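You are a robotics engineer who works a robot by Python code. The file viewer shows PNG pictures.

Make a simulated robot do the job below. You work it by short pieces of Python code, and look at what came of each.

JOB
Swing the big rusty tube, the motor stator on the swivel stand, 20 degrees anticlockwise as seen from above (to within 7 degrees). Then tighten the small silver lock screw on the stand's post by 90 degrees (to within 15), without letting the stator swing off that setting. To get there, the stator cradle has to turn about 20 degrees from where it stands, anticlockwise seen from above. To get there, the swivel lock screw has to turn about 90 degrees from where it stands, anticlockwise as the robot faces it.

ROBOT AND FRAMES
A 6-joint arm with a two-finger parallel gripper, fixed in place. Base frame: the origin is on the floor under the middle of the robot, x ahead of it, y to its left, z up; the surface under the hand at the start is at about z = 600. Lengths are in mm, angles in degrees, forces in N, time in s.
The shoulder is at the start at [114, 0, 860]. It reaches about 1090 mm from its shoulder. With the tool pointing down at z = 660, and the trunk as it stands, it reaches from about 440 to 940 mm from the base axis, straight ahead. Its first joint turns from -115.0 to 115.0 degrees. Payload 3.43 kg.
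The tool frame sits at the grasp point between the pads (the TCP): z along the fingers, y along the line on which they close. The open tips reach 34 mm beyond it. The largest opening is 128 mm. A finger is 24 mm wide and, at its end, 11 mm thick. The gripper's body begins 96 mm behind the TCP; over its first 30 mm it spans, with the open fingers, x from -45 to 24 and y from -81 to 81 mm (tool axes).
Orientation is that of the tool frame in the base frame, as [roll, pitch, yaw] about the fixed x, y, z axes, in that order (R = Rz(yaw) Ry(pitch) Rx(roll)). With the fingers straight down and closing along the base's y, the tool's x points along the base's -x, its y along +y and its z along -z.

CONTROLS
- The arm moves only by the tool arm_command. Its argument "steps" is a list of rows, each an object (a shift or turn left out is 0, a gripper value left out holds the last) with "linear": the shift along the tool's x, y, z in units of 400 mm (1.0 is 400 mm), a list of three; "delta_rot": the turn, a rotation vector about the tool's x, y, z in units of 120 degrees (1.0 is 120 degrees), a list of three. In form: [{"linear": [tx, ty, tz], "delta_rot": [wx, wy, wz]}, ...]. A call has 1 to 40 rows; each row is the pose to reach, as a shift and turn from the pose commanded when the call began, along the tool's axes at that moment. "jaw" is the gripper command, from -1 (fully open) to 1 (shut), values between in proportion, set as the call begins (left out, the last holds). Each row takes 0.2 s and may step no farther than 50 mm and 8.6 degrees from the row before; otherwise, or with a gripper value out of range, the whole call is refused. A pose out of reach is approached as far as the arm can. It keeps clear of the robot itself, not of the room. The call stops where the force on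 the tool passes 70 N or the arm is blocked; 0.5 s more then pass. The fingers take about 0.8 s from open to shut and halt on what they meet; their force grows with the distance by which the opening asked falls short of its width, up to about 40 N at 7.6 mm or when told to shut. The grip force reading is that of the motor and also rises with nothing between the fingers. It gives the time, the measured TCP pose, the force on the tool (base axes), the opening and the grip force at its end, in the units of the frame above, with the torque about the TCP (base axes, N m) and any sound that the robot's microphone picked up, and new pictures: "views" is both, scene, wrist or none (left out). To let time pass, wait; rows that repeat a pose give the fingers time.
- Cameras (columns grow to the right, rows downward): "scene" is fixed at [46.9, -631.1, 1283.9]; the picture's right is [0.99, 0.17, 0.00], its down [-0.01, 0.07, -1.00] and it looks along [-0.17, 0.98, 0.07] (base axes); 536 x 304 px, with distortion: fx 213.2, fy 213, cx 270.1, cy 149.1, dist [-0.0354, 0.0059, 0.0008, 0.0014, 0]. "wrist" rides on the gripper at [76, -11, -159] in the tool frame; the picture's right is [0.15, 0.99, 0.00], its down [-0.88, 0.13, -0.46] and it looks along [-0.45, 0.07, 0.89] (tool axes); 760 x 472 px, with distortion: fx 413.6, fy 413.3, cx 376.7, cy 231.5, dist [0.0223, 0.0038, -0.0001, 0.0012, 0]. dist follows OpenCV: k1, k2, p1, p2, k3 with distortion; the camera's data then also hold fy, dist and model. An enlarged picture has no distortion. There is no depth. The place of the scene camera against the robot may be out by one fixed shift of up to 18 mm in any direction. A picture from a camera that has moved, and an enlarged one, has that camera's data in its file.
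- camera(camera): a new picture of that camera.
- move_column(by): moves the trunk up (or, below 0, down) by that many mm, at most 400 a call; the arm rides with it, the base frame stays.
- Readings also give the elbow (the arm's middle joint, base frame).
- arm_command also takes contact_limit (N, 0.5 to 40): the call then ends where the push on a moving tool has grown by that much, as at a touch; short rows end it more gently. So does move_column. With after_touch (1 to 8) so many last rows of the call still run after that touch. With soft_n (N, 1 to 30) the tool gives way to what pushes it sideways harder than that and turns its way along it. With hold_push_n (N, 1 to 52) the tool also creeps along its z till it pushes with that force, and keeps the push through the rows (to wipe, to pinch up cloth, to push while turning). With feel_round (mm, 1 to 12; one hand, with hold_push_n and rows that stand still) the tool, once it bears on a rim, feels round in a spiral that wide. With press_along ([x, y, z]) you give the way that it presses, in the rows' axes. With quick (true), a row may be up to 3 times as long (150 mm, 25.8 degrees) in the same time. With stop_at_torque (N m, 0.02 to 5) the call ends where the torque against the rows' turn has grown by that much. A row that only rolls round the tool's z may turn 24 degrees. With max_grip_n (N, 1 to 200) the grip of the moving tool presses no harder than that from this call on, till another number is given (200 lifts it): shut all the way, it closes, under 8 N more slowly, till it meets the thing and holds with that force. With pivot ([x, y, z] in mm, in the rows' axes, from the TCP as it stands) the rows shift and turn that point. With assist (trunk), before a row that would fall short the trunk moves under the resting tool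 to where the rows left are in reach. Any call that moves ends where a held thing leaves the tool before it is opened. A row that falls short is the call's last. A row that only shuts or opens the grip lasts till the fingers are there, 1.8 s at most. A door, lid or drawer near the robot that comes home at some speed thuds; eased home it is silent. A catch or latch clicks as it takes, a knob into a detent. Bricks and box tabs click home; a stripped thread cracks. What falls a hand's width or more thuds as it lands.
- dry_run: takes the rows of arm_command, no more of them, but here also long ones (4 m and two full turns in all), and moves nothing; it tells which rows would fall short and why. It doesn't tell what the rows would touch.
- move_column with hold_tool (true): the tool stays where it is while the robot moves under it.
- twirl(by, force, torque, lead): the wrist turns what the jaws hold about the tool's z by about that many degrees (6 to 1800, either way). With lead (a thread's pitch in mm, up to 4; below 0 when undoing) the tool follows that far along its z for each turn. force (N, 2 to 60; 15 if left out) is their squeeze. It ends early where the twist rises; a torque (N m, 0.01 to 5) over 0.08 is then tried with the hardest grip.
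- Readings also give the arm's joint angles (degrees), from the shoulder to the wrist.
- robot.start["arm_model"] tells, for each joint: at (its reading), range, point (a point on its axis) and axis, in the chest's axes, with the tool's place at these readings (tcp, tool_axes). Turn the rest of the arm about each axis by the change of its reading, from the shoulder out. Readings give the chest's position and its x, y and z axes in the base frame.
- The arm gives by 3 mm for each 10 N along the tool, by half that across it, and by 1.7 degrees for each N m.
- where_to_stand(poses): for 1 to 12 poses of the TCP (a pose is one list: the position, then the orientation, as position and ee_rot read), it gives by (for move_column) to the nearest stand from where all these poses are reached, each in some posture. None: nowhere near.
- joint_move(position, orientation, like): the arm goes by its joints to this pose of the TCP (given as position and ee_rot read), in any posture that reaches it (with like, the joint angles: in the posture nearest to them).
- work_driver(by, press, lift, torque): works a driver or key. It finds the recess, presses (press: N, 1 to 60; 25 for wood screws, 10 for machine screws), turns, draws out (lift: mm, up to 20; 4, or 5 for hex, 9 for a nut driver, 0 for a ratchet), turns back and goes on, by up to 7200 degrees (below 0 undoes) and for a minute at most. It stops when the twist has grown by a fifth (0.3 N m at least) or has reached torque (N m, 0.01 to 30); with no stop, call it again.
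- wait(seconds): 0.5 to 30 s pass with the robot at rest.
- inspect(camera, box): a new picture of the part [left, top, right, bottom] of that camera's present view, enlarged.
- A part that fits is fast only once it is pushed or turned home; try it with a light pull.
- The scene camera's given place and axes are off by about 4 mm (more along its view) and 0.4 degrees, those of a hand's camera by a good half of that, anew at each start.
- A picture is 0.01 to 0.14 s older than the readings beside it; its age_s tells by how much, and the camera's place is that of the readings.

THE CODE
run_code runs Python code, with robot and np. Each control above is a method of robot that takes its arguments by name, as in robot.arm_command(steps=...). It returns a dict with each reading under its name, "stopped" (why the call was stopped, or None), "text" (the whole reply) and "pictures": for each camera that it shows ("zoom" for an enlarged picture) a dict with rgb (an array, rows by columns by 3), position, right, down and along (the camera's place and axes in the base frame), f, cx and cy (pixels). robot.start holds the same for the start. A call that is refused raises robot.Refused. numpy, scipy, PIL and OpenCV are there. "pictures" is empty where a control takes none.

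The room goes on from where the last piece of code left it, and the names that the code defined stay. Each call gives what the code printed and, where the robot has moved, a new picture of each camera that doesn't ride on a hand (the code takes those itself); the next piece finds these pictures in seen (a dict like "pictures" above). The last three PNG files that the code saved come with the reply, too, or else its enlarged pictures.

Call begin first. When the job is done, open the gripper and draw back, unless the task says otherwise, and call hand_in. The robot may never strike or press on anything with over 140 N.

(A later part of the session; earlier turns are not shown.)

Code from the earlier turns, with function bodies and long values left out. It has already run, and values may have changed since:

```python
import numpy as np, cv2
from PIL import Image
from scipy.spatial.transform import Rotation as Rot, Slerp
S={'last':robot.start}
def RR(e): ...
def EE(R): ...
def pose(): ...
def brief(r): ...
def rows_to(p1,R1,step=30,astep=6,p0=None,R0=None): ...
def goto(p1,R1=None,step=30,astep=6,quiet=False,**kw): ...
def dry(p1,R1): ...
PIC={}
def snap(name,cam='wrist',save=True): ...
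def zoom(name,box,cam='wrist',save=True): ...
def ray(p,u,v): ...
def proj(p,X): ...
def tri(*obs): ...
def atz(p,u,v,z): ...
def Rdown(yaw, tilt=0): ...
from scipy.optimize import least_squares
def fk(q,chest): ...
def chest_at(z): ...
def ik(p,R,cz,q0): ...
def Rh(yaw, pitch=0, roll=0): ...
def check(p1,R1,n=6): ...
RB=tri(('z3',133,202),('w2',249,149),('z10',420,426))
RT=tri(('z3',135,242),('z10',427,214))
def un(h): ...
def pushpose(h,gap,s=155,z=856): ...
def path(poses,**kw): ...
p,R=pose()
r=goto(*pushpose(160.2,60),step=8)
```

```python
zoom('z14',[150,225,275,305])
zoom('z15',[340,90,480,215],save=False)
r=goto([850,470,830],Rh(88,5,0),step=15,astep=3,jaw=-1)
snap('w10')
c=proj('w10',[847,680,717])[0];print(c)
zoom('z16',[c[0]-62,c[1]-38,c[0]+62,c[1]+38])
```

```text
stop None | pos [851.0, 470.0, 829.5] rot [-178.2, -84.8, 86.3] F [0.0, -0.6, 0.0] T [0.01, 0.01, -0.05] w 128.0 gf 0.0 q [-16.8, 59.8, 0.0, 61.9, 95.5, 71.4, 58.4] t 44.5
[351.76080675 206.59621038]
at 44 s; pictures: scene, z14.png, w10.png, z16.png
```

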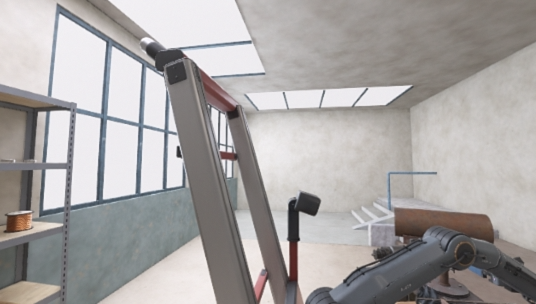

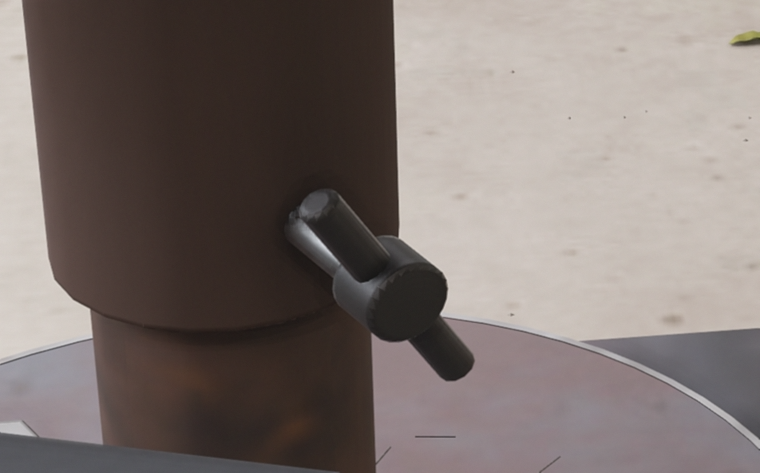

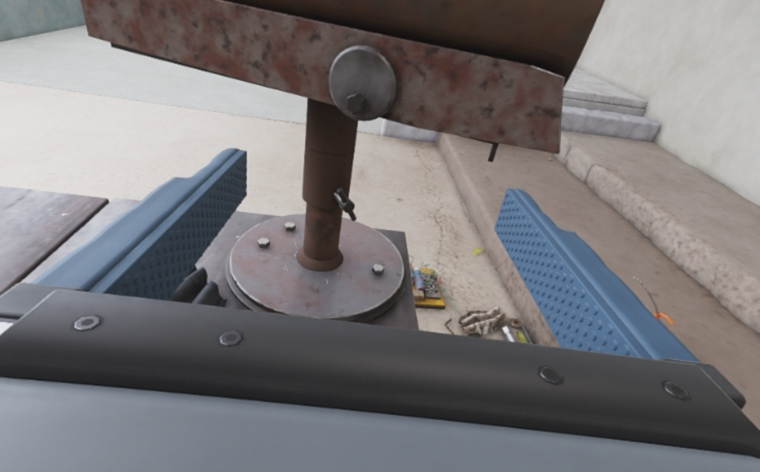

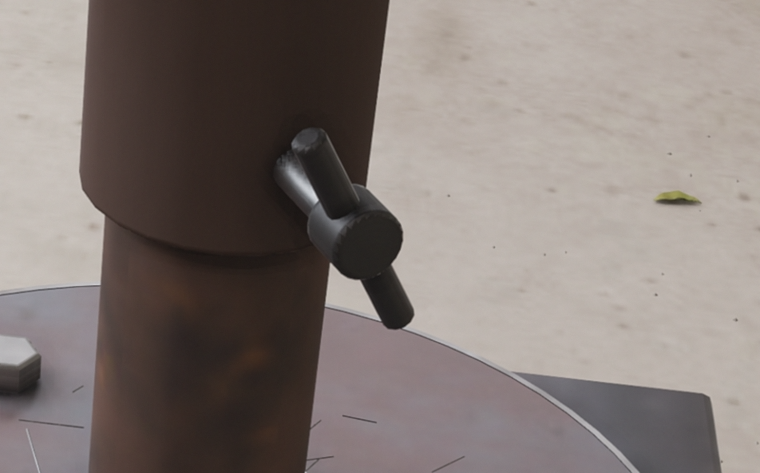

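```python
a=atz('w10',559,153,833);b=atz('w10',89,36,833);d=b-a;print('cradle',a,b,np.degrees(np.arctan2(d[1],d[0])),np.linalg.norm(d))
zoom('z17',[500,90,624,167],save=False);zoom('z18',[40,0,164,77],save=False)
Image.fromarray(np.vstack([PIC['z17']['rgb'],PIC['z18']['rgb']])).save('zc.png')
print('face',tri(('z14',408,302),('z16',368,244)),atz('z14',408,302,717),atz('z16',368,244,717))
print('up',tri(('z14',317,204),('z16',308,141)))
print('dn',tri(('z14',457,366),('z16',399,316)))
check([740,330,950],Rh(60,55,0),3)
r=goto([740,330,950],Rh(60,55,0),step=15,astep=4)
snap('w11')
```

```text
cradle [973.7 575.3 833. ] [610.9 712.  833. ] 159.3540112909882 387.6992777914347
face (array([846. , 703.3, 702.7]), [1.0, 1.0]) [846.7 681.5 717. ] [844.4 678.  717. ]
up (array([833.7, 707.5, 718.9]), [0.8, 0.8])
dn (array([853.2, 710.5, 684.7]), [1.0, 1.0])
[-16.3  41.6   0.   80.   83.2  57.   68.6] 0.0
[-17.5  28.3   0.   87.5  60.4  46.7  92.8] 0.0
[-20.3  19.6   0.   88.   29.5  48.1 125.1] 0.0
stop None | pos [740.9, 329.7, 952.4] rot [180.0, -35.1, 59.8] F [-0.3, -0.5, 0.0] T [-0.01, -0.03, -0.02] w 128.0 gf 0.0 q [-20.3, 19.2, 0.0, 88.4, 29.6, 47.9, 125.1] t 47.9
at 48 s; pictures: scene, zc.png, w11.png
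```

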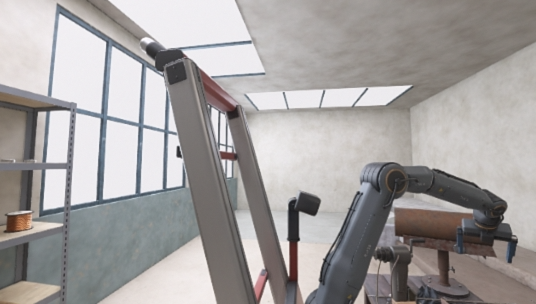

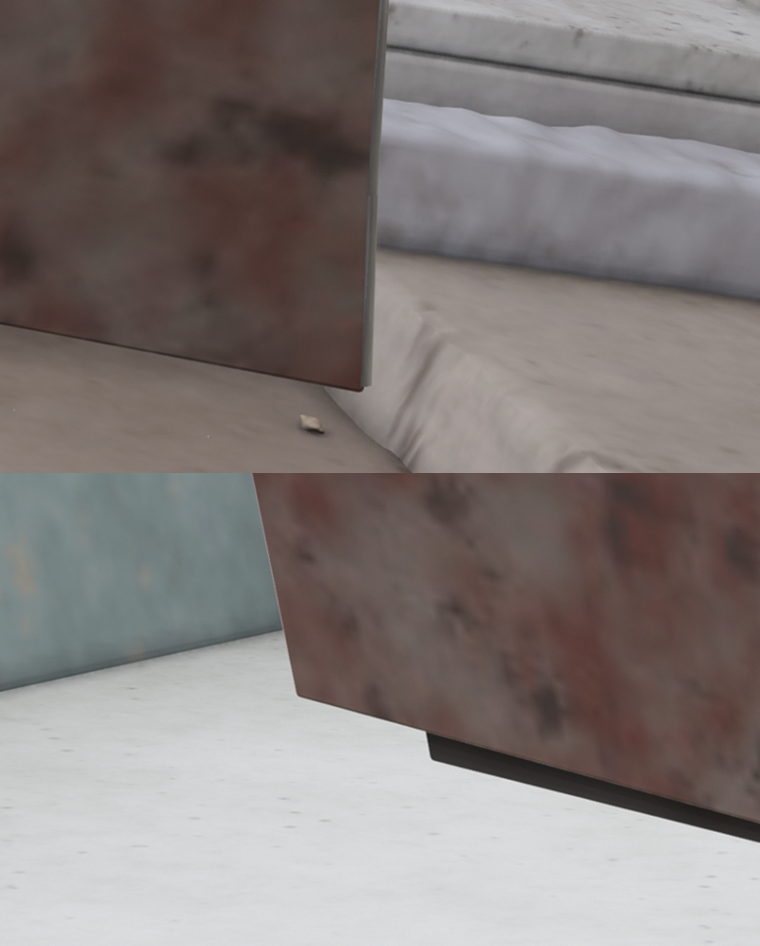

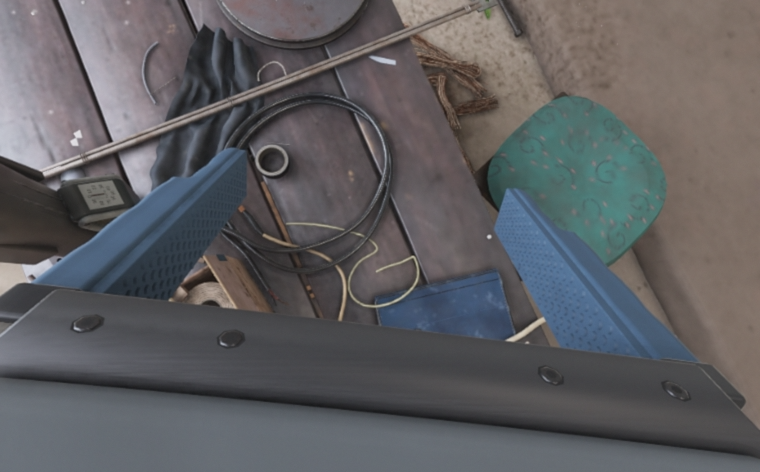

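```python
print('box corner',tri(('w11',203,256),('w0',435,194)))
print('tape',tri(('w11',272,160),('w0',475,229),('z7',351,62)))
for uv in [(304,22),(441,18),(435,195),(322,198),(276,40),(280,80),(425,35),(425,72)]: print(uv,atz('w0',*uv,680))
Pb=np.array([844.,684,717])
for cz in [800,760,720,680,640]:
    for yaw in [86,90,94,98]:
        for pit in [6]:
            R=Rh(yaw,pit,75);p=Pb-R[:,2]*24
            q,e=ik(p,R,cz,[-30,65,0,42,97,68,0])
            pts=fk(q,chest_at(cz))[2]
            print(cz,yaw,pit,q,e,'elbow',pts[3].round(),'wrist',pts[5].round())
```

```text
box corner (array([606.2, 388.8, 715.1]), [2.4, 2.4])
tape (array([699.2, 491.5, 607.9]), [3.0, 2.8, 1.9])
(304, 22) [427.9 193.6 680. ]
(441, 18) [400.2 353.2 680. ]
(435, 195) [620.8 393.9 680. ]
(322, 198) [649.3 234.  680. ]
(276, 40) [452.2 161.4 680. ]
(280, 80) [497.1 167.9 680. ]
(425, 35) [420.5 338.2 680. ]
(425, 72) [461.1 346.6 680. ]
800 86 6 [-30.6  71.9   0.   43.9 100.5  56.4 -12.1] 0.0 elbow [484. 210. 892.] wrist [825. 411. 746.]
800 90 6 [-29.9  76.3   0.   34.9  95.4  60.   -6.1] 0.0 elbow [491. 208. 860.] wrist [844. 411. 746.]
800 94 6 [-29.3  85.1   0.   17.1  89.2  64.1   4.3] 0.0 elbow [497. 206. 795.] wrist [863. 412. 746.]
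800 98 6 [-28.9  88.1   0.   11.2  87.3  66.8   7.4] 12.7 elbow [498. 203. 773.] wrist [867. 407. 746.]
760 86 6 [-31.   66.6   0.   48.9 100.5  56.  -11.8] 0.0 elbow [485. 207. 889.] wrist [825. 411. 745.]
760 90 6 [-30.3  70.3   0.   41.4  95.9  59.7  -6.7] 0.0 elbow [494. 206. 863.] wrist [844. 411. 746.]
760 94 6 [-29.6  75.6   0.   30.8  91.4  63.7  -0.3] 0.0 elbow [503. 206. 825.] wrist [863. 411. 746.]
760 98 6 [-29.2  85.4   0.   11.2  86.2  67.9  10.3] 4.0 elbow [509. 206. 753.] wrist [877. 412. 745.]
720 86 6 [-31.4  61.9   0.   52.6 100.   55.4 -10.6] 0.0 elbow [484. 203. 882.] wrist [825. 411. 745.]
720 90 6 [-30.7  65.2   0.   45.9  95.7  59.3  -6. ] 0.0 elbow [494. 203. 859.] wrist [844. 411. 746.]
720 94 6 [-30.   69.6   0.   37.2  91.7  63.4  -0.8] 0.0 elbow [505. 204. 828.] wrist [863. 411. 746.]
720 98 6 [-29.5  76.9   0.   22.6  87.4  67.9   7.1] 0.0 elbow [516. 206. 775.] wrist [882. 413. 746.]
680 86 6 [-31.8  57.6   0.   55.2  99.1  54.7  -8.7] 0.0 elbow [483. 198. 870.] wrist [825. 411. 746.]
680 90 6 [-31.1  60.8   0.   49.   95.1  58.8  -4.5] 0.0 elbow [494. 200. 849.] wrist [844. 411. 745.]
680 94 6 [-30.4  64.7   0.   41.3  91.4  63.    0.1] 0.0 elbow [505. 201. 822.] wrist [863. 411. 746.]
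680 98 6 [-29.9  70.4   0.   30.2  87.8  67.5   6. ] 0.0 elbow [517. 204. 782.] wrist [882. 414. 745.]
640 86 6 [-32.3  53.7   0.   56.9  97.8  54.   -6.2] 0.0 elbow [480. 194. 856.] wrist [825. 412. 746.]
640 90 6 [-31.5  56.8   0.   51.1  94.1  58.2  -2.4] 0.0 elbow [492. 195. 836.] wrist [844. 411. 746.]
640 94 6 [-30.8  60.6   0.   43.9  90.7  62.6   1.8] 0.0 elbow [505. 198. 810.] wrist [863. 411. 745.]
640 98 6 [-30.2  65.6   0.   34.2  87.6  67.1   6.9] 0.0 elbow [519. 201. 776.] wrist [882. 413. 745.]
at 48 s; pictures: none, as the robot has not moved
```

```python
check([600,170,1000],Rh(50,72,70),3)
r=goto([600,170,1000],Rh(50,72,70),step=20,astep=5)
snap('w12')
```

```text
[-17.8  13.1   0.   92.5  24.4  55.2 106.8] 0.0
[-15.9   6.3   0.   97.3  18.2  60.7  88.7] 0.0
[-14.2  -1.3   0.  102.7  11.6  64.3  70.5] 0.0
stop None | pos [599.1, 168.6, 999.5] rot [162.9, -6.3, 121.6] F [0.1, 0.2, 0.1] T [0.0, -0.05, -0.02] w 128.0 gf 0.0 q [-14.0, -1.4, 0.0, 103.0, 12.1, 64.2, 69.6] t 51.0
at 51 s; pictures: scene, w12.png
```

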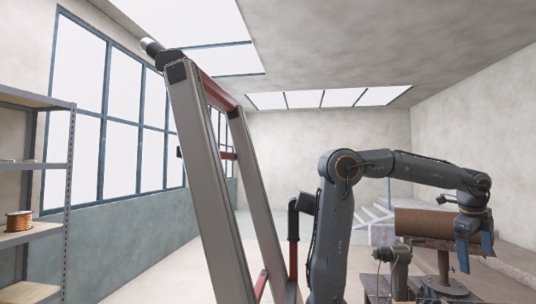

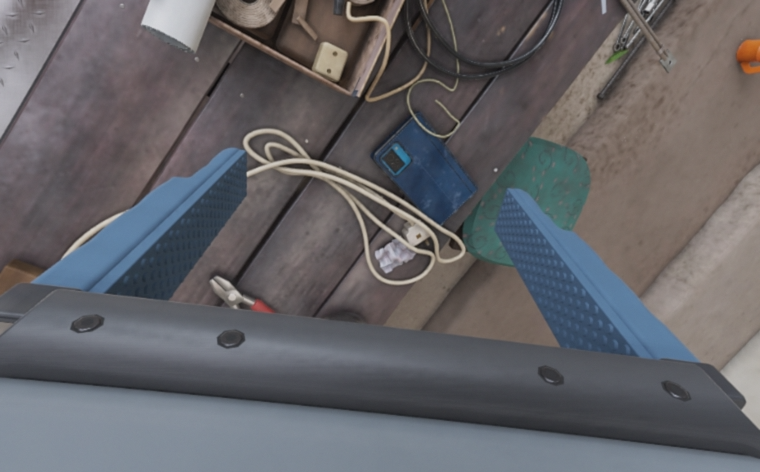

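```python
print('roll end',tri(('w12',141,25),('w0',275,39)),tri(('w12',197,52),('w0',280,80)))
print('box corner',tri(('w12',357,96),('w0',322,200)))
# screw geometry from the first measurements, swung about the post
print('face0',tri(('z4',228,243),('z6',357,219),('z9',397,273),('z12',448,335)))
U0=tri(('z4',278,298),('z9',357,197),('z12',384,266));D0=tri(('z4',218,225),('z6',334,208),('z9',425,321),('z12',484,383));print(U0,D0)
print('root0',tri(('z4',349,334),('z12',372,283)))
d=U0[0]-D0[0];print(np.linalg.norm(d),np.degrees(np.arctan2(np.hypot(d[0],d[1]),d[2])),(U0[0]+D0[0])/2)
```

```text
roll end (array([449. , 165.2, 706.4]), [0.8, 0.8]) (array([493.6, 173.4, 704.9]), [0.5, 0.5])
box corner (array([640.4, 235.7, 705.6]), [1.0, 1.0])
face0 (array([828.4, 674.1, 718.3]), [0.8, 2.3, 0.3, 1.3])
(array([817.4, 678.7, 735.6]), [0.3, 0.2, 0.4]) (array([838.3, 680.6, 699.7]), [0.4, 1.9, 0.3, 1.3])
root0 (array([822.9, 702.3, 717.5]), [0.8, 0.8])
41.58401135051785 30.309421426856293 [827.85 679.65 717.65]
at 51 s; pictures: none, as the robot has not moved
```

```python
check([810,400,900],Rh(88,12,30),4)
r=goto([810,400,900],Rh(88,12,30),step=20,astep=4,jaw=0.3)
r=robot.move_column(by=-100); S['last']=r; brief(r); print(r['chest position'])
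check([842,540,735],Rh(90,7,30),3)
r=goto([842,540,735],Rh(90,7,30),step=15,astep=4,contact_limit=5)
print(r['elbow'])
snap('w13')
c=proj('w13',[844,684,717])[0];print(c)
zoom('z19',[c[0]-62,c[1]-38,c[0]+62,c[1]+38])
```

```text
[-11.4   7.7   0.   99.2  31.7  60.9  58.6] 0.0
[-10.4  18.3   0.   94.4  51.7  61.   47. ] 0.0
[-10.9  30.5   0.   87.4  70.5  64.9  37.1] 0.0
[-12.7  44.6   0.   76.1  86.8  71.4  31.4] 0.0
stop None | pos [812.8, 399.5, 896.9] rot [113.4, -57.9, 157.3] F [0.1, -0.9, -0.1] T [0.01, -0.05, 0.0] w 44.9 gf 0.0 q [-12.7, 44.7, 0.0, 76.3, 87.0, 70.9, 31.3] t 54.7
stop None | pos [813.0, 398.2, 797.5] rot [113.4, -57.9, 157.3] F [-0.1, -0.5, -0.1] T [0.03, 0.03, 0.0] w 44.9 gf 0.0 q [-13.2, 41.0, 0.0, 83.0, 88.4, 70.2, 28.1] t 56.4
[140.8, 0.1, 760.0]
[-16.4  46.2   0.   77.5  91.2  69.2  27.8] 0.0
[-19.6  51.8   0.   71.1  93.7  68.2  28. ] 0.0
[-22.5  58.2   0.   62.9  95.7  67.1  29.2] 0.0
stop None | pos [841.1, 542.8, 733.3] rot [104.3, -59.3, 167.5] F [0.0, 0.8, -0.6] T [0.02, 0.0, 0.02] w 44.9 gf 0.0 q [-22.8, 58.1, 0.0, 63.2, 95.8, 66.7, 29.1] t 63.2
[491.1, 146.9, 950.9]
[381.33750499 139.03480592]
at 63 s; pictures: scene, w13.png, z19.png
```

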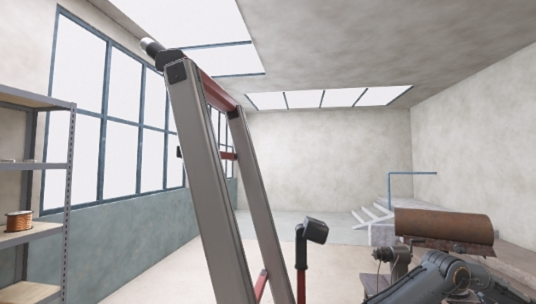

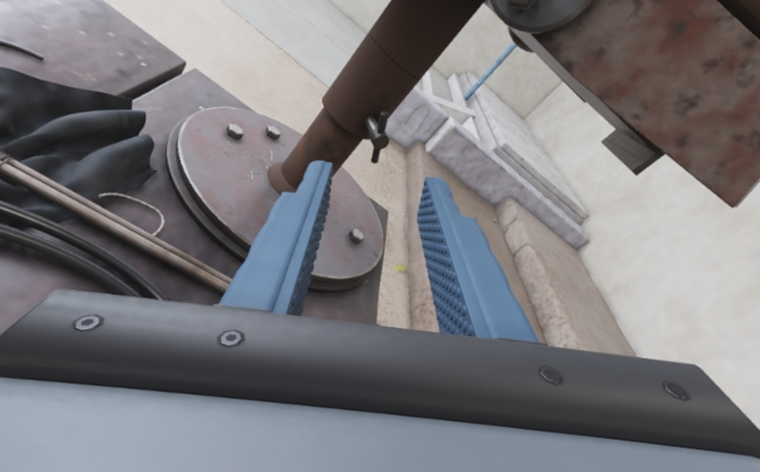

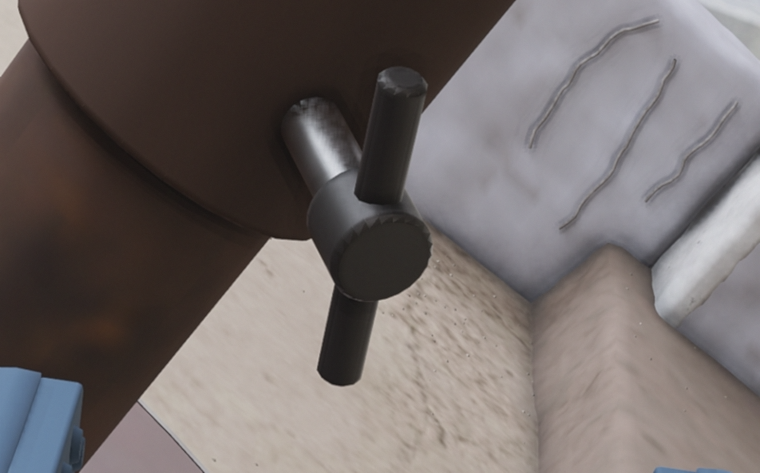

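```python
r=goto([842,575,735],Rh(90,7,-40),step=15,astep=6,contact_limit=5)
snap('w14',save=False);c=proj('w14',[844,684,717])[0];print(c)
zoom('z20',[c[0]-62,c[1]-38,c[0]+62,c[1]+38])
r=goto([842,575,735],Rh(90,7,120),step=15,astep=6,contact_limit=5)
snap('w15');c=proj('w15',[844,684,717])[0];print(c)
zoom('z21',[c[0]-62,c[1]-38,c[0]+62,c[1]+38])
```

```text
stop None | pos [842.6, 572.9, 736.4] rot [-100.6, -49.7, 8.3] F [-0.3, -0.5, 0.6] T [0.0, -0.04, -0.04] w 44.9 gf 0.2 q [-24.8, 60.3, 0.0, 58.5, 96.0, 65.3, 101.2] t 66.2
[384.37067008 157.72082033]
stop None | pos [842.8, 574.2, 735.9] rot [98.0, 29.8, -175.6] F [0.0, 0.2, -0.5] T [-0.02, -0.03, 0.02] w 44.9 gf 0.0 q [-24.9, 60.6, 0.0, 58.1, 95.8, 65.1, -58.5] t 72.0
[369.29716312 147.95982159]
at 72 s; pictures: scene, z20.png, w15.png, z21.png
```

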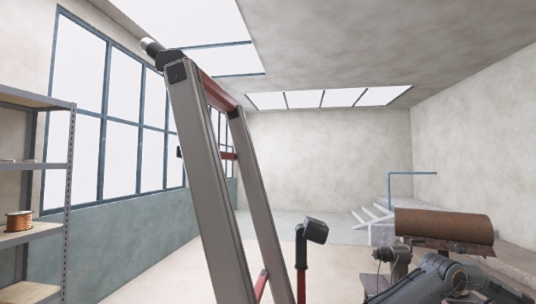

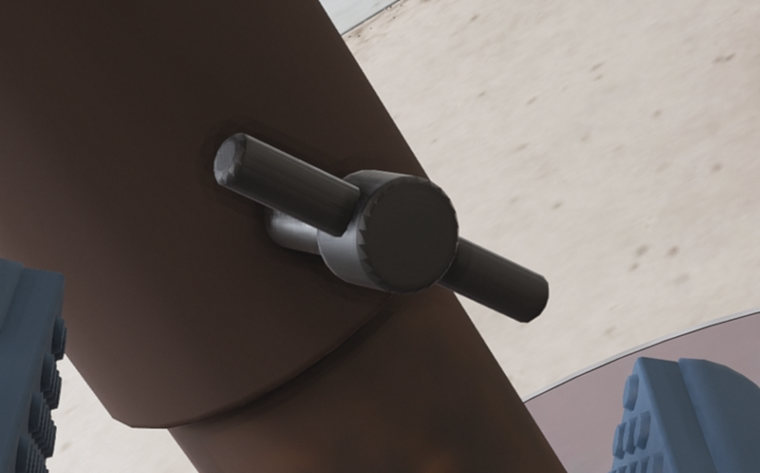

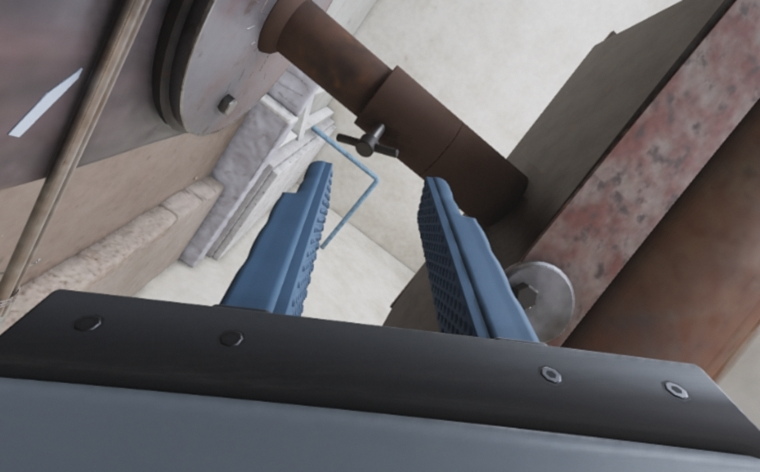

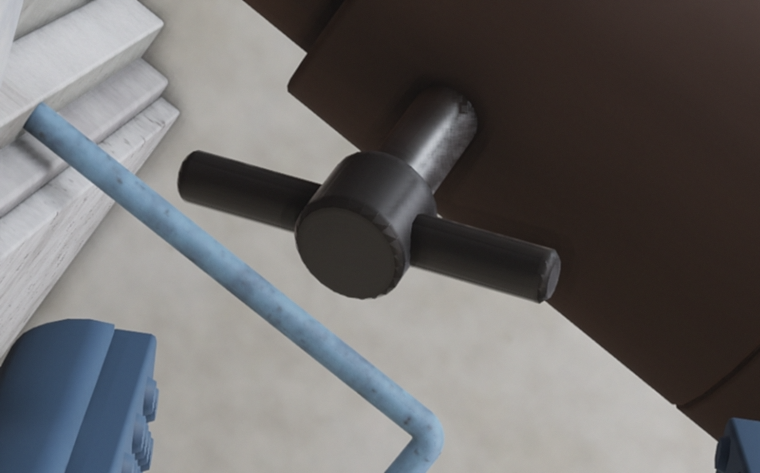

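```python
F=tri(('z19',382,258),('z20',410,234),('z21',347,249),('z16',368,244),('z14',408,302));print('face',F)
U=tri(('z19',401,80),('z20',229,160),('z21',550,276),('z16',308,141),('z14',317,204));print('up',U)
D=tri(('z19',340,372),('z20',535,299),('z21',189,176),('z16',399,316),('z14',457,366));print('dn',D)
Ro=tri(('z19',311,124),('z20',290,224),('z21',447,118));print('root',Ro)
d=U[0]-D[0];M=(U[0]+D[0])/2;print(np.linalg.norm(d),np.degrees(np.arctan2(np.hypot(d[0],d[1]),d[2])),M,'axis from bar',np.degrees(np.arctan2(d[1],d[0]))+90-360)
a=F[0]-Ro[0];print('axis',np.degrees(np.arctan2(a[1],a[0])),a)
p=PIC['z21'];dist=np.linalg.norm(F[0]-p['position']);print('hub dia',116/p['f']*dist,'bar dia',55/p['f']*dist)
# fingertips in the tool frame, for a check of the camera's place
pp,R=pose()
for s in (-1,1): print(proj('w15',[pp+R@np.array([12,s*22.45,34.]),pp+R@np.array([-12,s*22.45,34.])]).round(1))
```

```text
face (array([846.2, 684.2, 714.8]), [0.4, 1.2, 0.9, 2.0, 0.7])
up (array([834.4, 682.7, 733.3]), [0.5, 1.0, 0.6, 1.9, 0.8])
dn (array([853.1, 693.1, 696.5]), [0.4, 1.2, 0.9, 1.9, 0.6])
root (array([832.5, 706.9, 715.2]), [0.4, 0.4, 0.7])
42.56865043667696 30.17594136919431 [843.75 687.9  714.9 ] axis from bar -420.91938783211776
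axis -58.888001160906626 [ 13.7 -22.7  -0.4]
hub dia 12.801319153436282 bar dia 6.069590977922375
[[335.6 165.6]
 [330.8 210.6]]
[[427.2 178.5]
 [417.7 222.2]]
at 72 s; pictures: none, as the robot has not moved
```

```python
M=np.array([843.8,687.9,715.0]);AH=-60.
ax=np.array([np.cos(np.radians(AH)),np.sin(np.radians(AH)),0])  # points out of the head, toward the viewer
def bar(th): return Rot.from_rotvec(ax*th,degrees=True).apply([0,0,1.])
print(bar(30),(U[0]-D[0])/42.57)
ZT=Rh(94,7,0)[:,2]
def grip(th,depth=10,off=np.zeros(3)):
    b=bar(th);x=b-ZT*(b@ZT);x/=np.linalg.norm(x)
    return M+off-ZT*(34-depth),np.stack([x,np.cross(ZT,x),ZT],1)
for th in (30,75,120,140):
    p,R=grip(th);q,e=ik(p,R,760,[-30,70,0,35,92,63,0]);print(th,q,e,fk(q,chest_at(760))[2][3].round(),'tilt',np.degrees(np.arcsin(R[:,1]@ax)).round(1))
r=goto(*grip(30,-70),step=15,astep=6,jaw=0.53)
r=goto(*grip(30,-25),step=8,contact_limit=4)
r=goto(*grip(30,-25),step=8,contact_limit=4)
print(grip(30,-25)[0],r['elbow'])
snap('w16');c=proj('w16',M)[0];print(c)
zoom('z22',[310,120,450,207])
```

```text
[-0.4330127 -0.25       0.8660254] [-0.43927649 -0.2443035   0.86445854]
30 [-29.9  76.2   0.   29.2  89.8  63.2  47.9] 0.0 [502. 208. 820.] tilt 19.5
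75 [-29.9  76.2   0.   29.2  89.8  63.2  -0.4] 0.0 [502. 208. 820.] tilt -0.3
120 [-29.9  76.2   0.   29.2  89.8  63.2 -48.6] 0.0 [502. 208. 820.] tilt -19.9
140 [-29.9  76.2   0.   29.2  89.8  63.2 -67.7] 0.0 [502. 208. 820.] tilt -24.8
stop None | pos [849.8, 588.1, 726.4] rot [104.3, -60.9, 171.2] F [-0.8, 0.4, -0.3] T [0.02, 0.0, 0.0] w 30.1 gf 0.1 q [-25.1, 66.2, 0.0, 48.2, 92.5, 67.7, 38.1] t 75.8
stop None | pos [846.4, 628.5, 723.1] rot [104.4, -60.8, 171.2] F [0.0, -0.7, 0.2] T [0.0, 0.01, 0.02] w 30.1 gf 0.0 q [-27.7, 69.9, 0.0, 41.2, 92.1, 65.2, 41.6] t 77.9
stop None | pos [849.1, 628.6, 722.9] rot [104.3, -60.8, 171.6] F [0.0, 0.3, 0.4] T [-0.01, 0.03, -0.02] w 30.1 gf 0.1 q [-27.6, 71.3, 0.0, 38.5, 91.3, 65.7, 42.9] t 78.5
[847.88495465 629.48242681 722.19029126] [504.6, 190.9, 857.5]
[373.09765864 172.46268019]
at 79 s; pictures: scene, w16.png, z22.png
```

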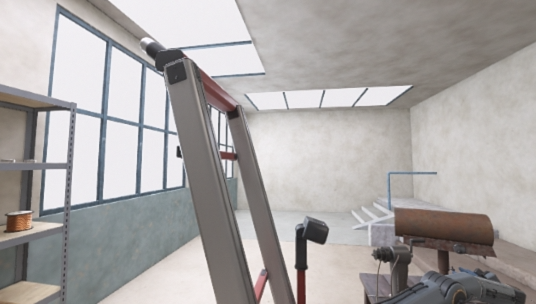

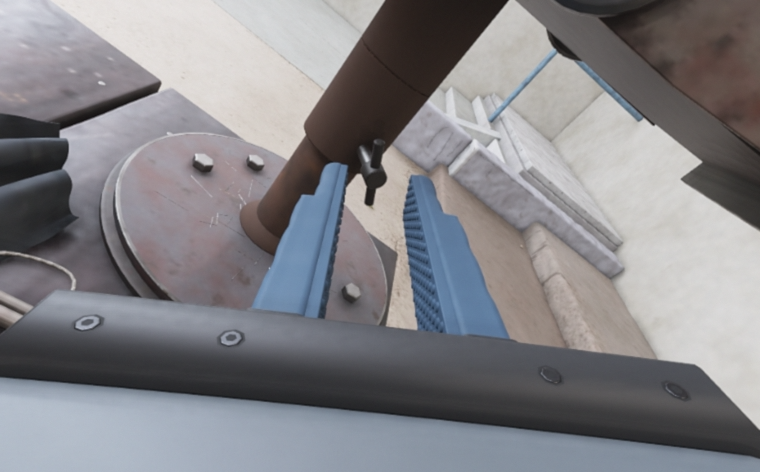

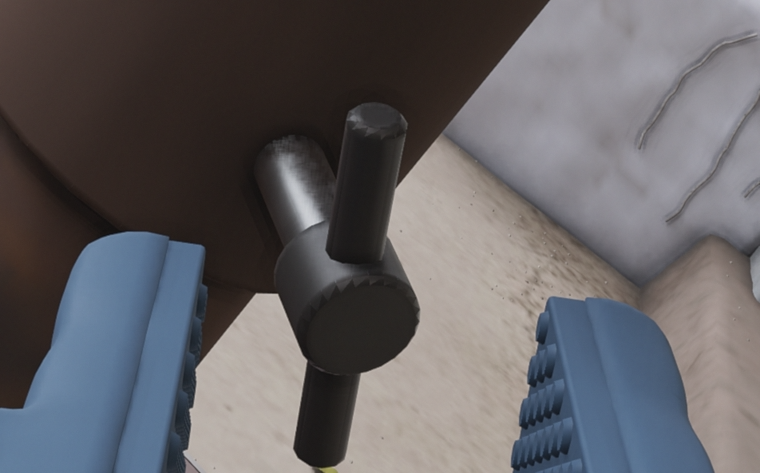

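```python
r=goto(*grip(30,10),step=3,contact_limit=4)
print(grip(30,10)[0],r['elbow'])
snap('w17');c=proj('w17',M)[0];print(c)
zoom('z23',[310,140,450,227+20])
pp,R=pose();print('M in tool',R.T@(M-pp))
print(proj('z23',[M+bar(30)*21.2,M-bar(30)*21.2,M+ax*4.4]))
```

```text
stop None | pos [847.3, 664.0, 716.3] rot [104.8, -61.1, 171.2] F [0.6, -0.6, 0.3] T [-0.01, 0.01, -0.01] w 30.1 gf 0.1 q [-29.9, 76.6, 0.0, 28.5, 89.6, 63.2, 48.4] t 81.6
[845.46167647 664.13691938 717.92486424] [504.2, 210.3, 819.2]
[375.87177167 198.11866746]
M in tool [ 2.30052799 -0.73332723 24.06906318]
[[390.26707957  96.67625253]
 [337.8453684  393.08622796]
 [373.83096399 284.15709245]]
at 82 s; pictures: scene, w17.png, z23.png
```

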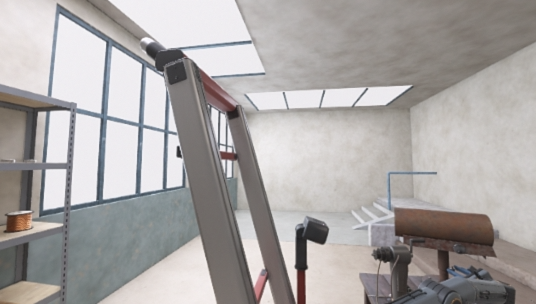

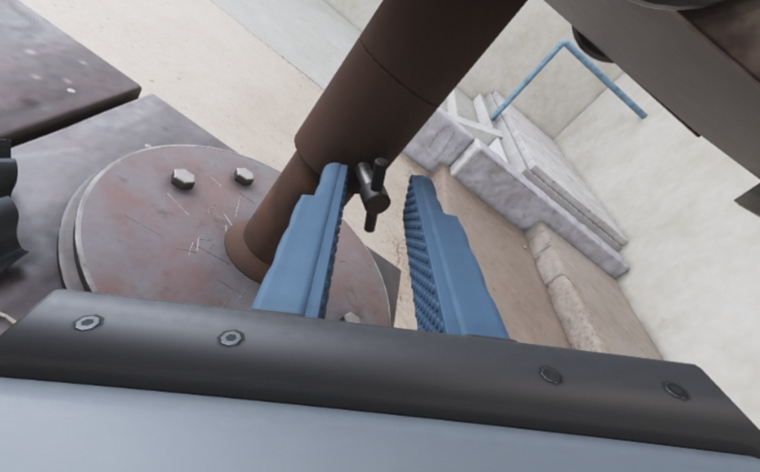

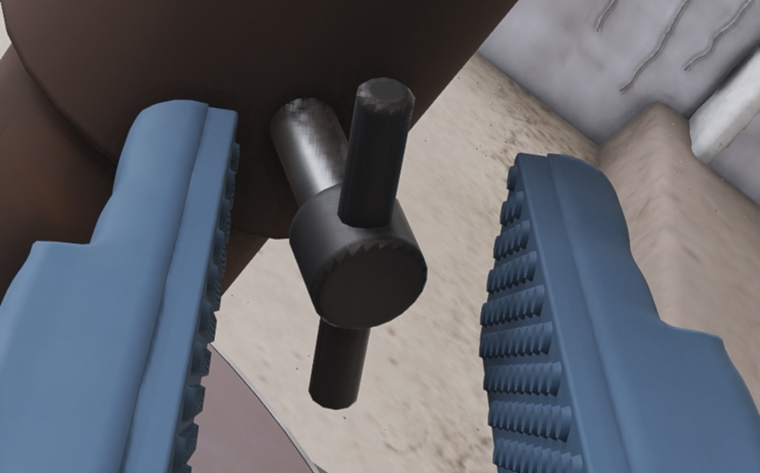

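```python
r=robot.arm_command(steps=[{'linear':[1.8/400,-1.0/400,0]}]*3);S['last']=r;brief(r)
pp,R=pose();print('M in tool',R.T@(M-pp))
r=robot.arm_command(steps=[{'linear':[0,0,0]}]*10,jaw=1,max_grip_n=20);S['last']=r;brief(r)
r=robot.wait(seconds=0.6);S['last']=r;brief(r)
pp,R=pose();print('M in tool',R.T@(M-pp),'F tool',R.T@np.array(r['wrist_force']))
snap('w18');zoom('z24',[310,140,450,247])
```

```text
stop None | pos [843.7, 664.5, 718.5] rot [104.7, -61.1, 171.2] F [-0.2, 0.3, -0.6] T [0.02, -0.01, -0.01] w 30.1 gf 0.1 q [-30.0, 76.0, 0.0, 29.6, 89.9, 63.2, 48.0] t 82.5
M in tool [-1.38179777  1.28801732 23.58498773]
stop None | pos [844.9, 664.9, 717.7] rot [105.4, -61.1, 171.0] F [3.6, 1.5, -0.1] T [-0.11, -0.06, 0.21] w 16.6 gf 19.9 q [-30.0, 76.7, 0.0, 28.1, 89.0, 63.5, 49.0] t 85.5
stop None | pos [844.9, 664.9, 717.7] rot [105.5, -61.1, 171.0] F [3.3, 1.3, 0.2] T [-0.15, -0.07, 0.2] w 16.6 gf 19.5 q [-30.0, 76.7, 0.0, 28.2, 89.0, 63.5, 49.0] t 86.1
M in tool [-0.09984213  0.8155026  23.16948396] F tool [-1.30182131  3.15235275  0.9939484 ]
at 86 s; pictures: scene, w18.png, z24.png
```

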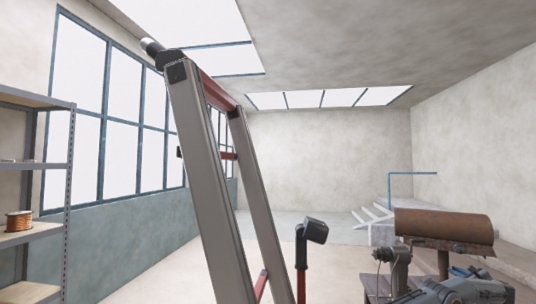

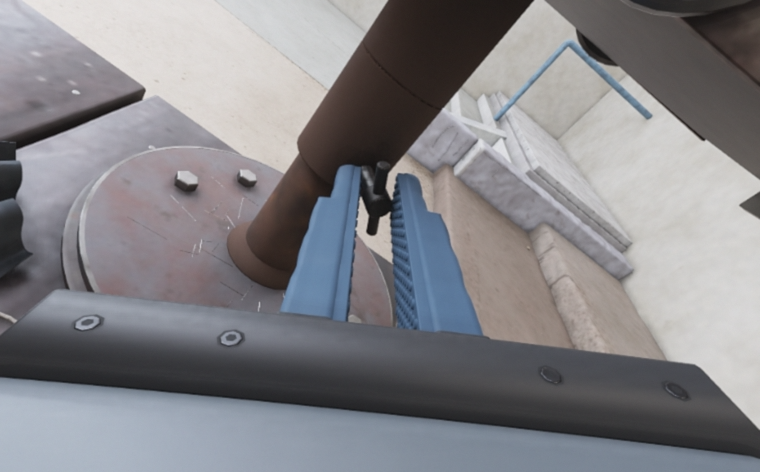

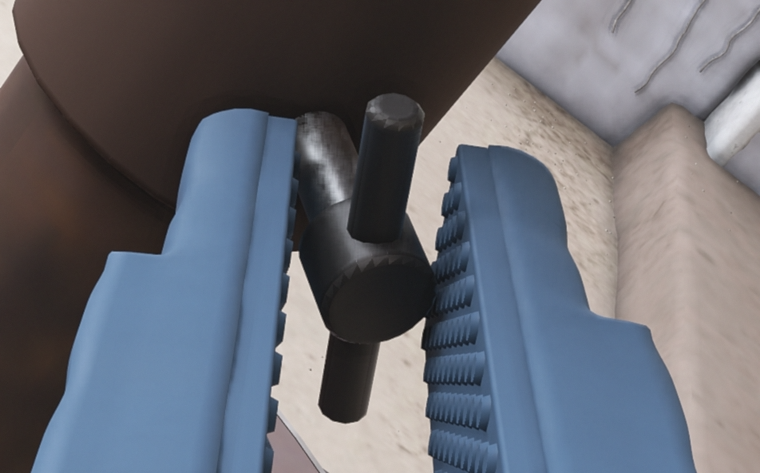

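```python
def roll(deg,per=2.0,shift=(0,0,0),**kw):
    n=int(np.ceil(abs(deg)/per))
    r=robot.arm_command(steps=[{'linear':[s*i/n/400 for s in shift],'delta_rot':[0,0,-deg*i/n/120]} for i in range(1,n+1)],**kw);S['last']=r;brief(r)
    r2=robot.wait(seconds=0.5);S['last']=r2
    pp,R=pose();Fw=np.array(r2['wrist_force']);T=np.array(r2['torque'])
    Tm=T+np.cross((pp-M)/1000,Fw);Tc=T+np.cross((pp-np.array([820,728.5,715]))/1000,Fw)
    b=np.cross(R[:,1],ax);b*=np.sign(b@R[:,0]);th=np.degrees(np.arctan2(b@bar(90),b@bar(0)))
    print('hand bar-angle %.1f'%th,'| M in tool',(R.T@(M-pp)).round(1),'F tool',(R.T@Fw).round(1),'screw torque %.2f swivel torque %.2f'%(-Tm@ax,-Tc[2]),'w',r2['gripper_width'])
    return r
r=roll(20,stop_at_torque=0.6)
snap('w19');zoom('z25',[310,140,450,247])
```

```text
stop None | pos [844.8, 665.7, 717.8] rot [99.7, -41.6, 177.4] F [2.6, -0.9, -0.4] T [-0.08, 0.02, 0.06] w 14.7 gf 19.8 q [-30.0, 75.5, 0.0, 30.4, 89.9, 62.9, 27.7] t 88.9
hand bar-angle 49.0 | M in tool [-0.4  0.4 22.4] F tool [-1.7  1.3 -1.3] screw torque -0.03 swivel torque -0.12 w 14.7
at 89 s; pictures: scene, w19.png, z25.png
```

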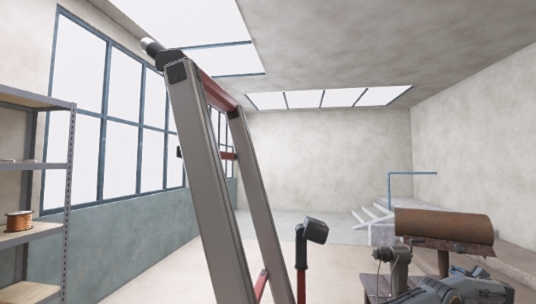

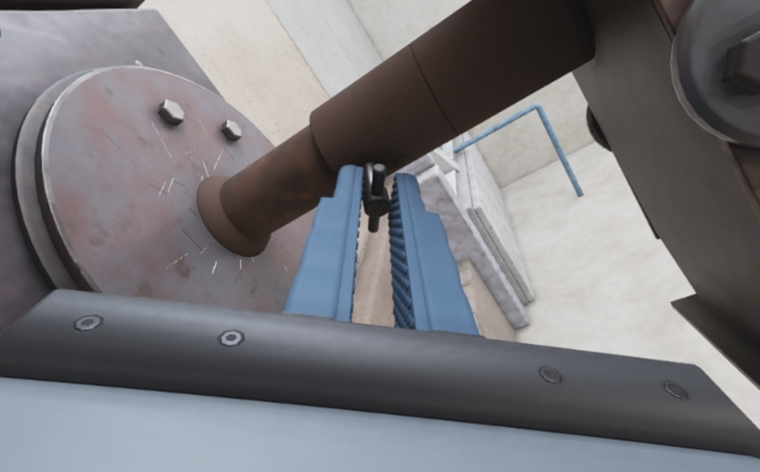

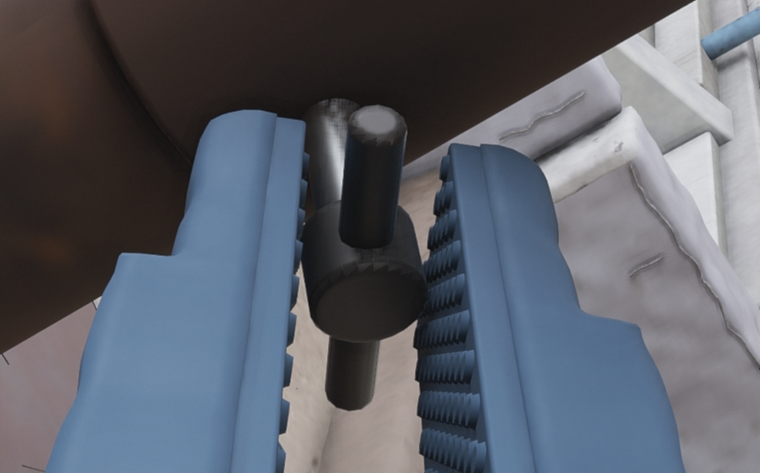

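```python
r=roll(18,stop_at_torque=0.6)
r=roll(17,stop_at_torque=0.6)
snap('w20');zoom('z26',[310,140,450,247])
```

```text
stop None | pos [844.5, 665.8, 717.9] rot [98.0, -23.6, -179.0] F [3.9, 1.4, 0.5] T [-0.06, 0.0, 0.0] w 13.4 gf 18.1 q [-30.0, 75.8, 0.0, 29.8, 89.7, 63.2, 10.0] t 91.6
hand bar-angle 65.5 | M in tool [-0.9  0.3 22.3] F tool [-3.   3.4  0.8] screw torque 0.02 swivel torque -0.30 w 13.4
stop None | pos [843.8, 665.1, 717.7] rot [96.7, -7.2, -177.1] F [1.9, -0.1, 0.0] T [0.23, 0.17, -0.16] w 13.2 gf 20.3 q [-30.1, 75.0, 0.0, 32.0, 91.2, 62.8, -8.4] t 94.2
hand bar-angle 80.6 | M in tool [-1.5  0.1 22.9] F tool [-2.2  0.4 -0.4] screw torque 0.03 swivel torque -0.01 w 13.2
at 95 s; pictures: scene, w20.png, z26.png
```

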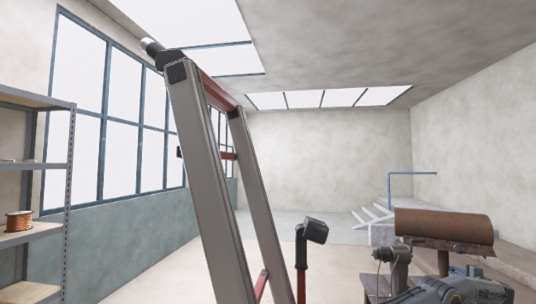

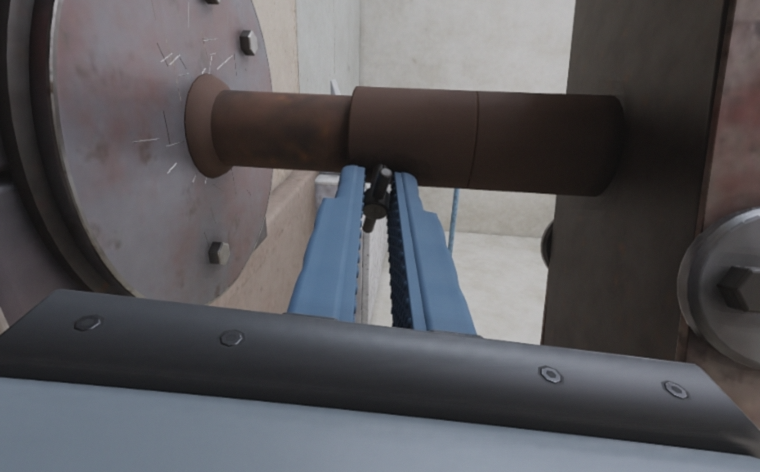

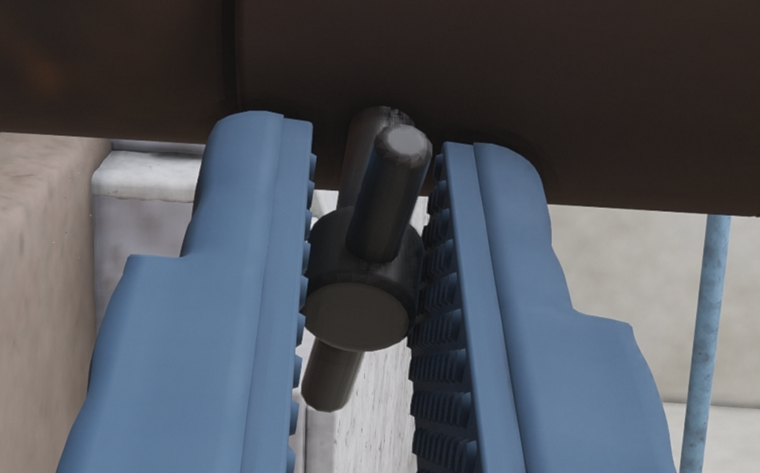

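```python
def barang(name,u,d):
    def f(x):
        p=PIC[name];c=M+x[1]*np.array(p['right'])+x[2]*np.array(p['down'])
        return (proj(name,[c+bar(x[0])*21.2,c-bar(x[0])*21.2])-np.array([u,d])).ravel()
    s=min((least_squares(f,[t,0,0]) for t in (30,80,120)),key=lambda s:s.cost);return s.x.round(1),s.fun.round(1)
print('start',barang('z23',(385,97),(333,393)),barang('z24',(394,110),(342,406)))
print(barang('z25',(377,123),(350,393)));print(barang('z26',(403,143),(325,394)))
r=roll(18,stop_at_torque=0.6)
r=roll(17,stop_at_torque=0.6)
snap('w21');zoom('z27',[310,140,450,247])
```

```text
start (array([30. , -0.5,  0. ]), array([-0. , -0.2,  0. ,  0.2])) (array([30.1, -0.1,  0.1]), array([ 0.1,  0.8, -0.1, -1. ]))
(array([52.7, -0.2, -0.3]), array([ 0.1,  1.8, -0.1, -2.2]))
(array([76.8, -0.6, -0.4]), array([-0.6,  2.8,  0.7, -3.3]))
stop None | pos [843.9, 665.0, 717.4] rot [96.7, 10.6, -174.7] F [0.8, 3.3, 0.5] T [0.19, 0.21, -0.09] w 14.5 gf 21.6 q [-30.0, 75.6, 0.0, 30.9, 90.8, 63.3, -25.9] t 96.7
hand bar-angle 97.0 | M in tool [-1.5  0.  23. ] F tool [-1.9  0.5  4. ] screw torque 0.05 swivel torque -0.15 w 14.4
stop None | pos [844.3, 664.9, 717.4] rot [97.4, 27.3, -172.4] F [1.7, -0.5, 0.1] T [0.42, 0.32, 0.1] w 15.8 gf 23.9 q [-30.0, 75.9, 0.0, 30.1, 90.6, 63.4, -42.2] t 99.2
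hand bar-angle 113.2 | M in tool [-1.1 -0.4 23.1] F tool [ 0.4 -0.2 -0.6] screw torque 0.09 swivel torque 0.02 w 15.6
at 100 s; pictures: scene, w21.png, z27.png
```

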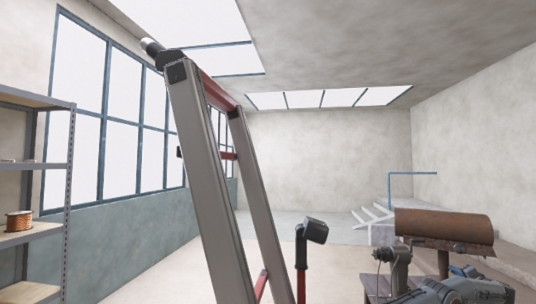

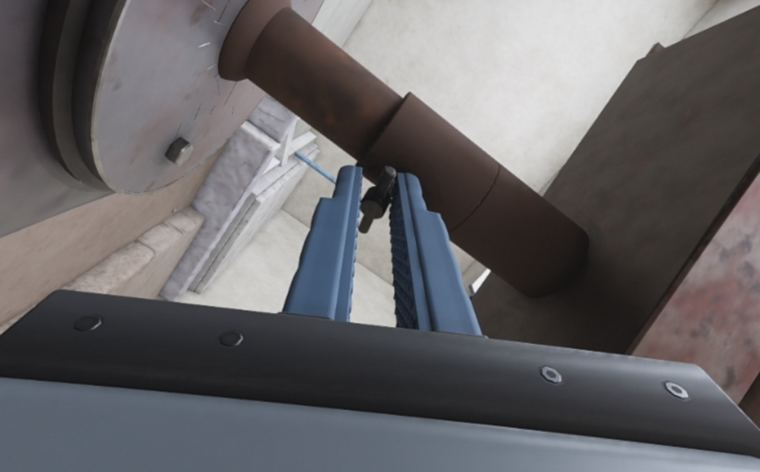

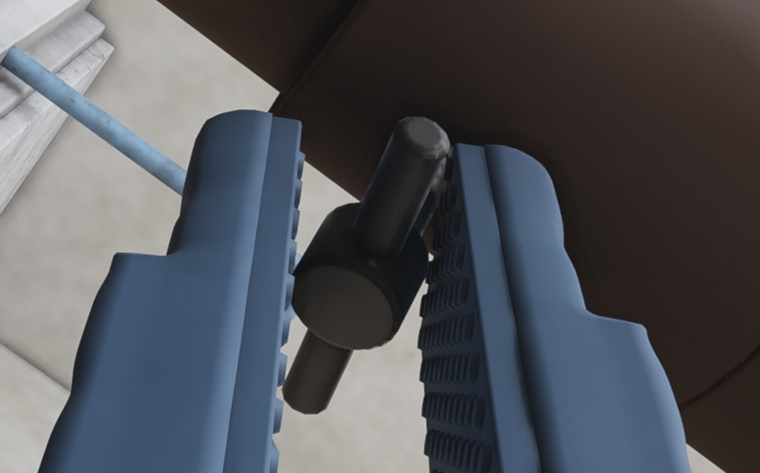

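```python
print(barang('z27',(421,136),(305,396)))
```

```text
(array([103.4,  -0. ,  -1. ]), array([-1. ,  2.1,  1.2, -2.4]))
at 100 s; pictures: none, as the robot has not moved
```

```python
r=roll(18,per=1.5,stop_at_torque=0.6)
snap('w22');zoom('z28',[310,140,450,247])
```

```text
stop None | pos [844.2, 663.2, 717.2] rot [99.4, 45.1, -169.1] F [1.6, -2.3, 0.6] T [0.29, 0.27, 0.13] w 17.3 gf 21.7 q [-29.9, 75.9, 0.0, 30.1, 90.6, 63.6, -60.2] t 102.3
hand bar-angle 131.2 | M in tool [-1.5 -0.6 24.8] F tool [-0.9 -0.7 -2.6] screw torque 0.11 swivel torque -0.09 w 17.1
at 103 s; pictures: scene, w22.png, z28.png
```

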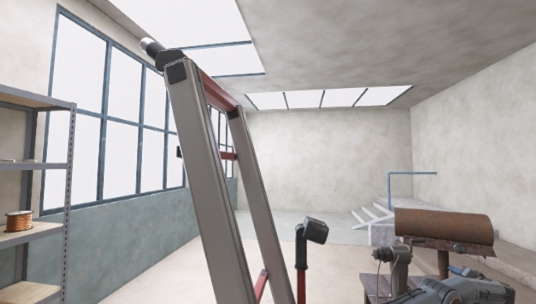

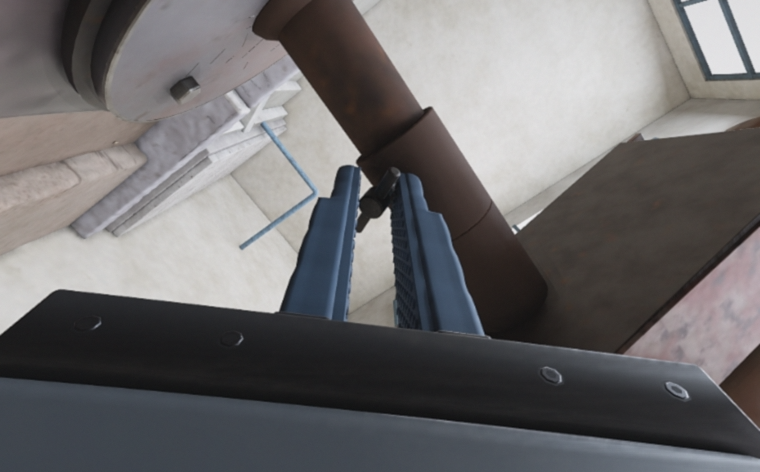

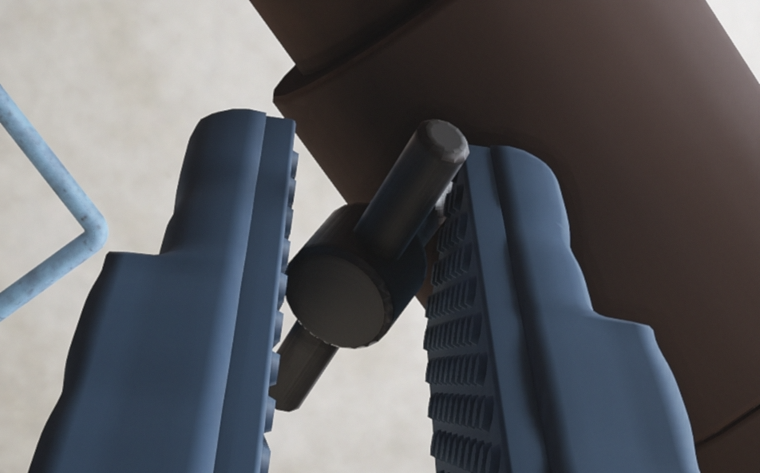

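```python
print(barang('z28',(444,139),(283,394)))
```

```text
(array([ 1.135e+02,  1.000e-01, -4.000e-01]), array([-1.1,  1.5,  1.2, -1.7]))
at 103 s; pictures: none, as the robot has not moved
```

```python
r=roll(8,per=1.0,stop_at_torque=0.6)
snap('w23',save=False);zoom('z29',[310,140,450,247])
```

```text
stop None | pos [844.1, 662.8, 716.9] rot [100.9, 52.8, -166.9] F [1.5, -2.6, -0.2] T [0.19, 0.3, 0.14] w 17.4 gf 23.2 q [-29.9, 76.0, 0.0, 30.1, 90.6, 63.7, -68.0] t 104.6
hand bar-angle 139.5 | M in tool [-1.8 -0.7 25.1] F tool [-0.9 -2.2 -2.2] screw torque 0.09 swivel torque -0.19 w 17.4
at 105 s; pictures: scene, z29.png
```

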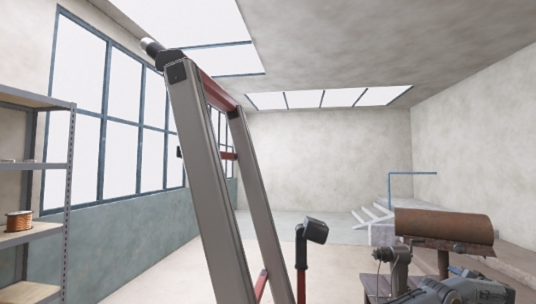

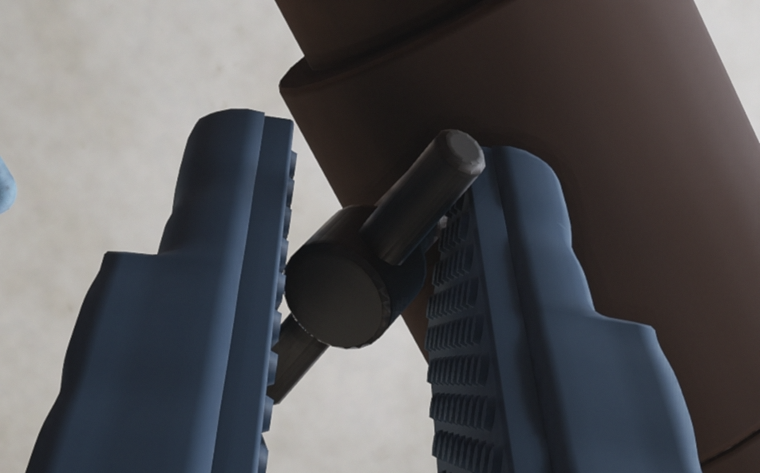

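```python
def barang2(name,u,fc):
    def f(x):
        p=PIC[name];c=M+x[1]*np.array(p['right'])+x[2]*np.array(p['down'])
        return (proj(name,[c+bar(x[0])*21.2,c+ax*4.6])-np.array([u,fc])).ravel()
    s=min((least_squares(f,[t,0,0]) for t in (30,80,120)),key=lambda s:s.cost);return s.x.round(1),s.fun.round(1)
print(barang2('z28',(444,139),(338,301)),barang2('z29',(463,150),(336,300)))
```

```text
(array([ 1.136e+02,  1.000e-01, -3.000e-01]), array([-1.5,  2.2,  1.6, -2.3])) (array([115. ,  -0.7,   0.5]), array([-2.1,  2.4,  2.3, -2.6]))
at 105 s; pictures: none, as the robot has not moved
```

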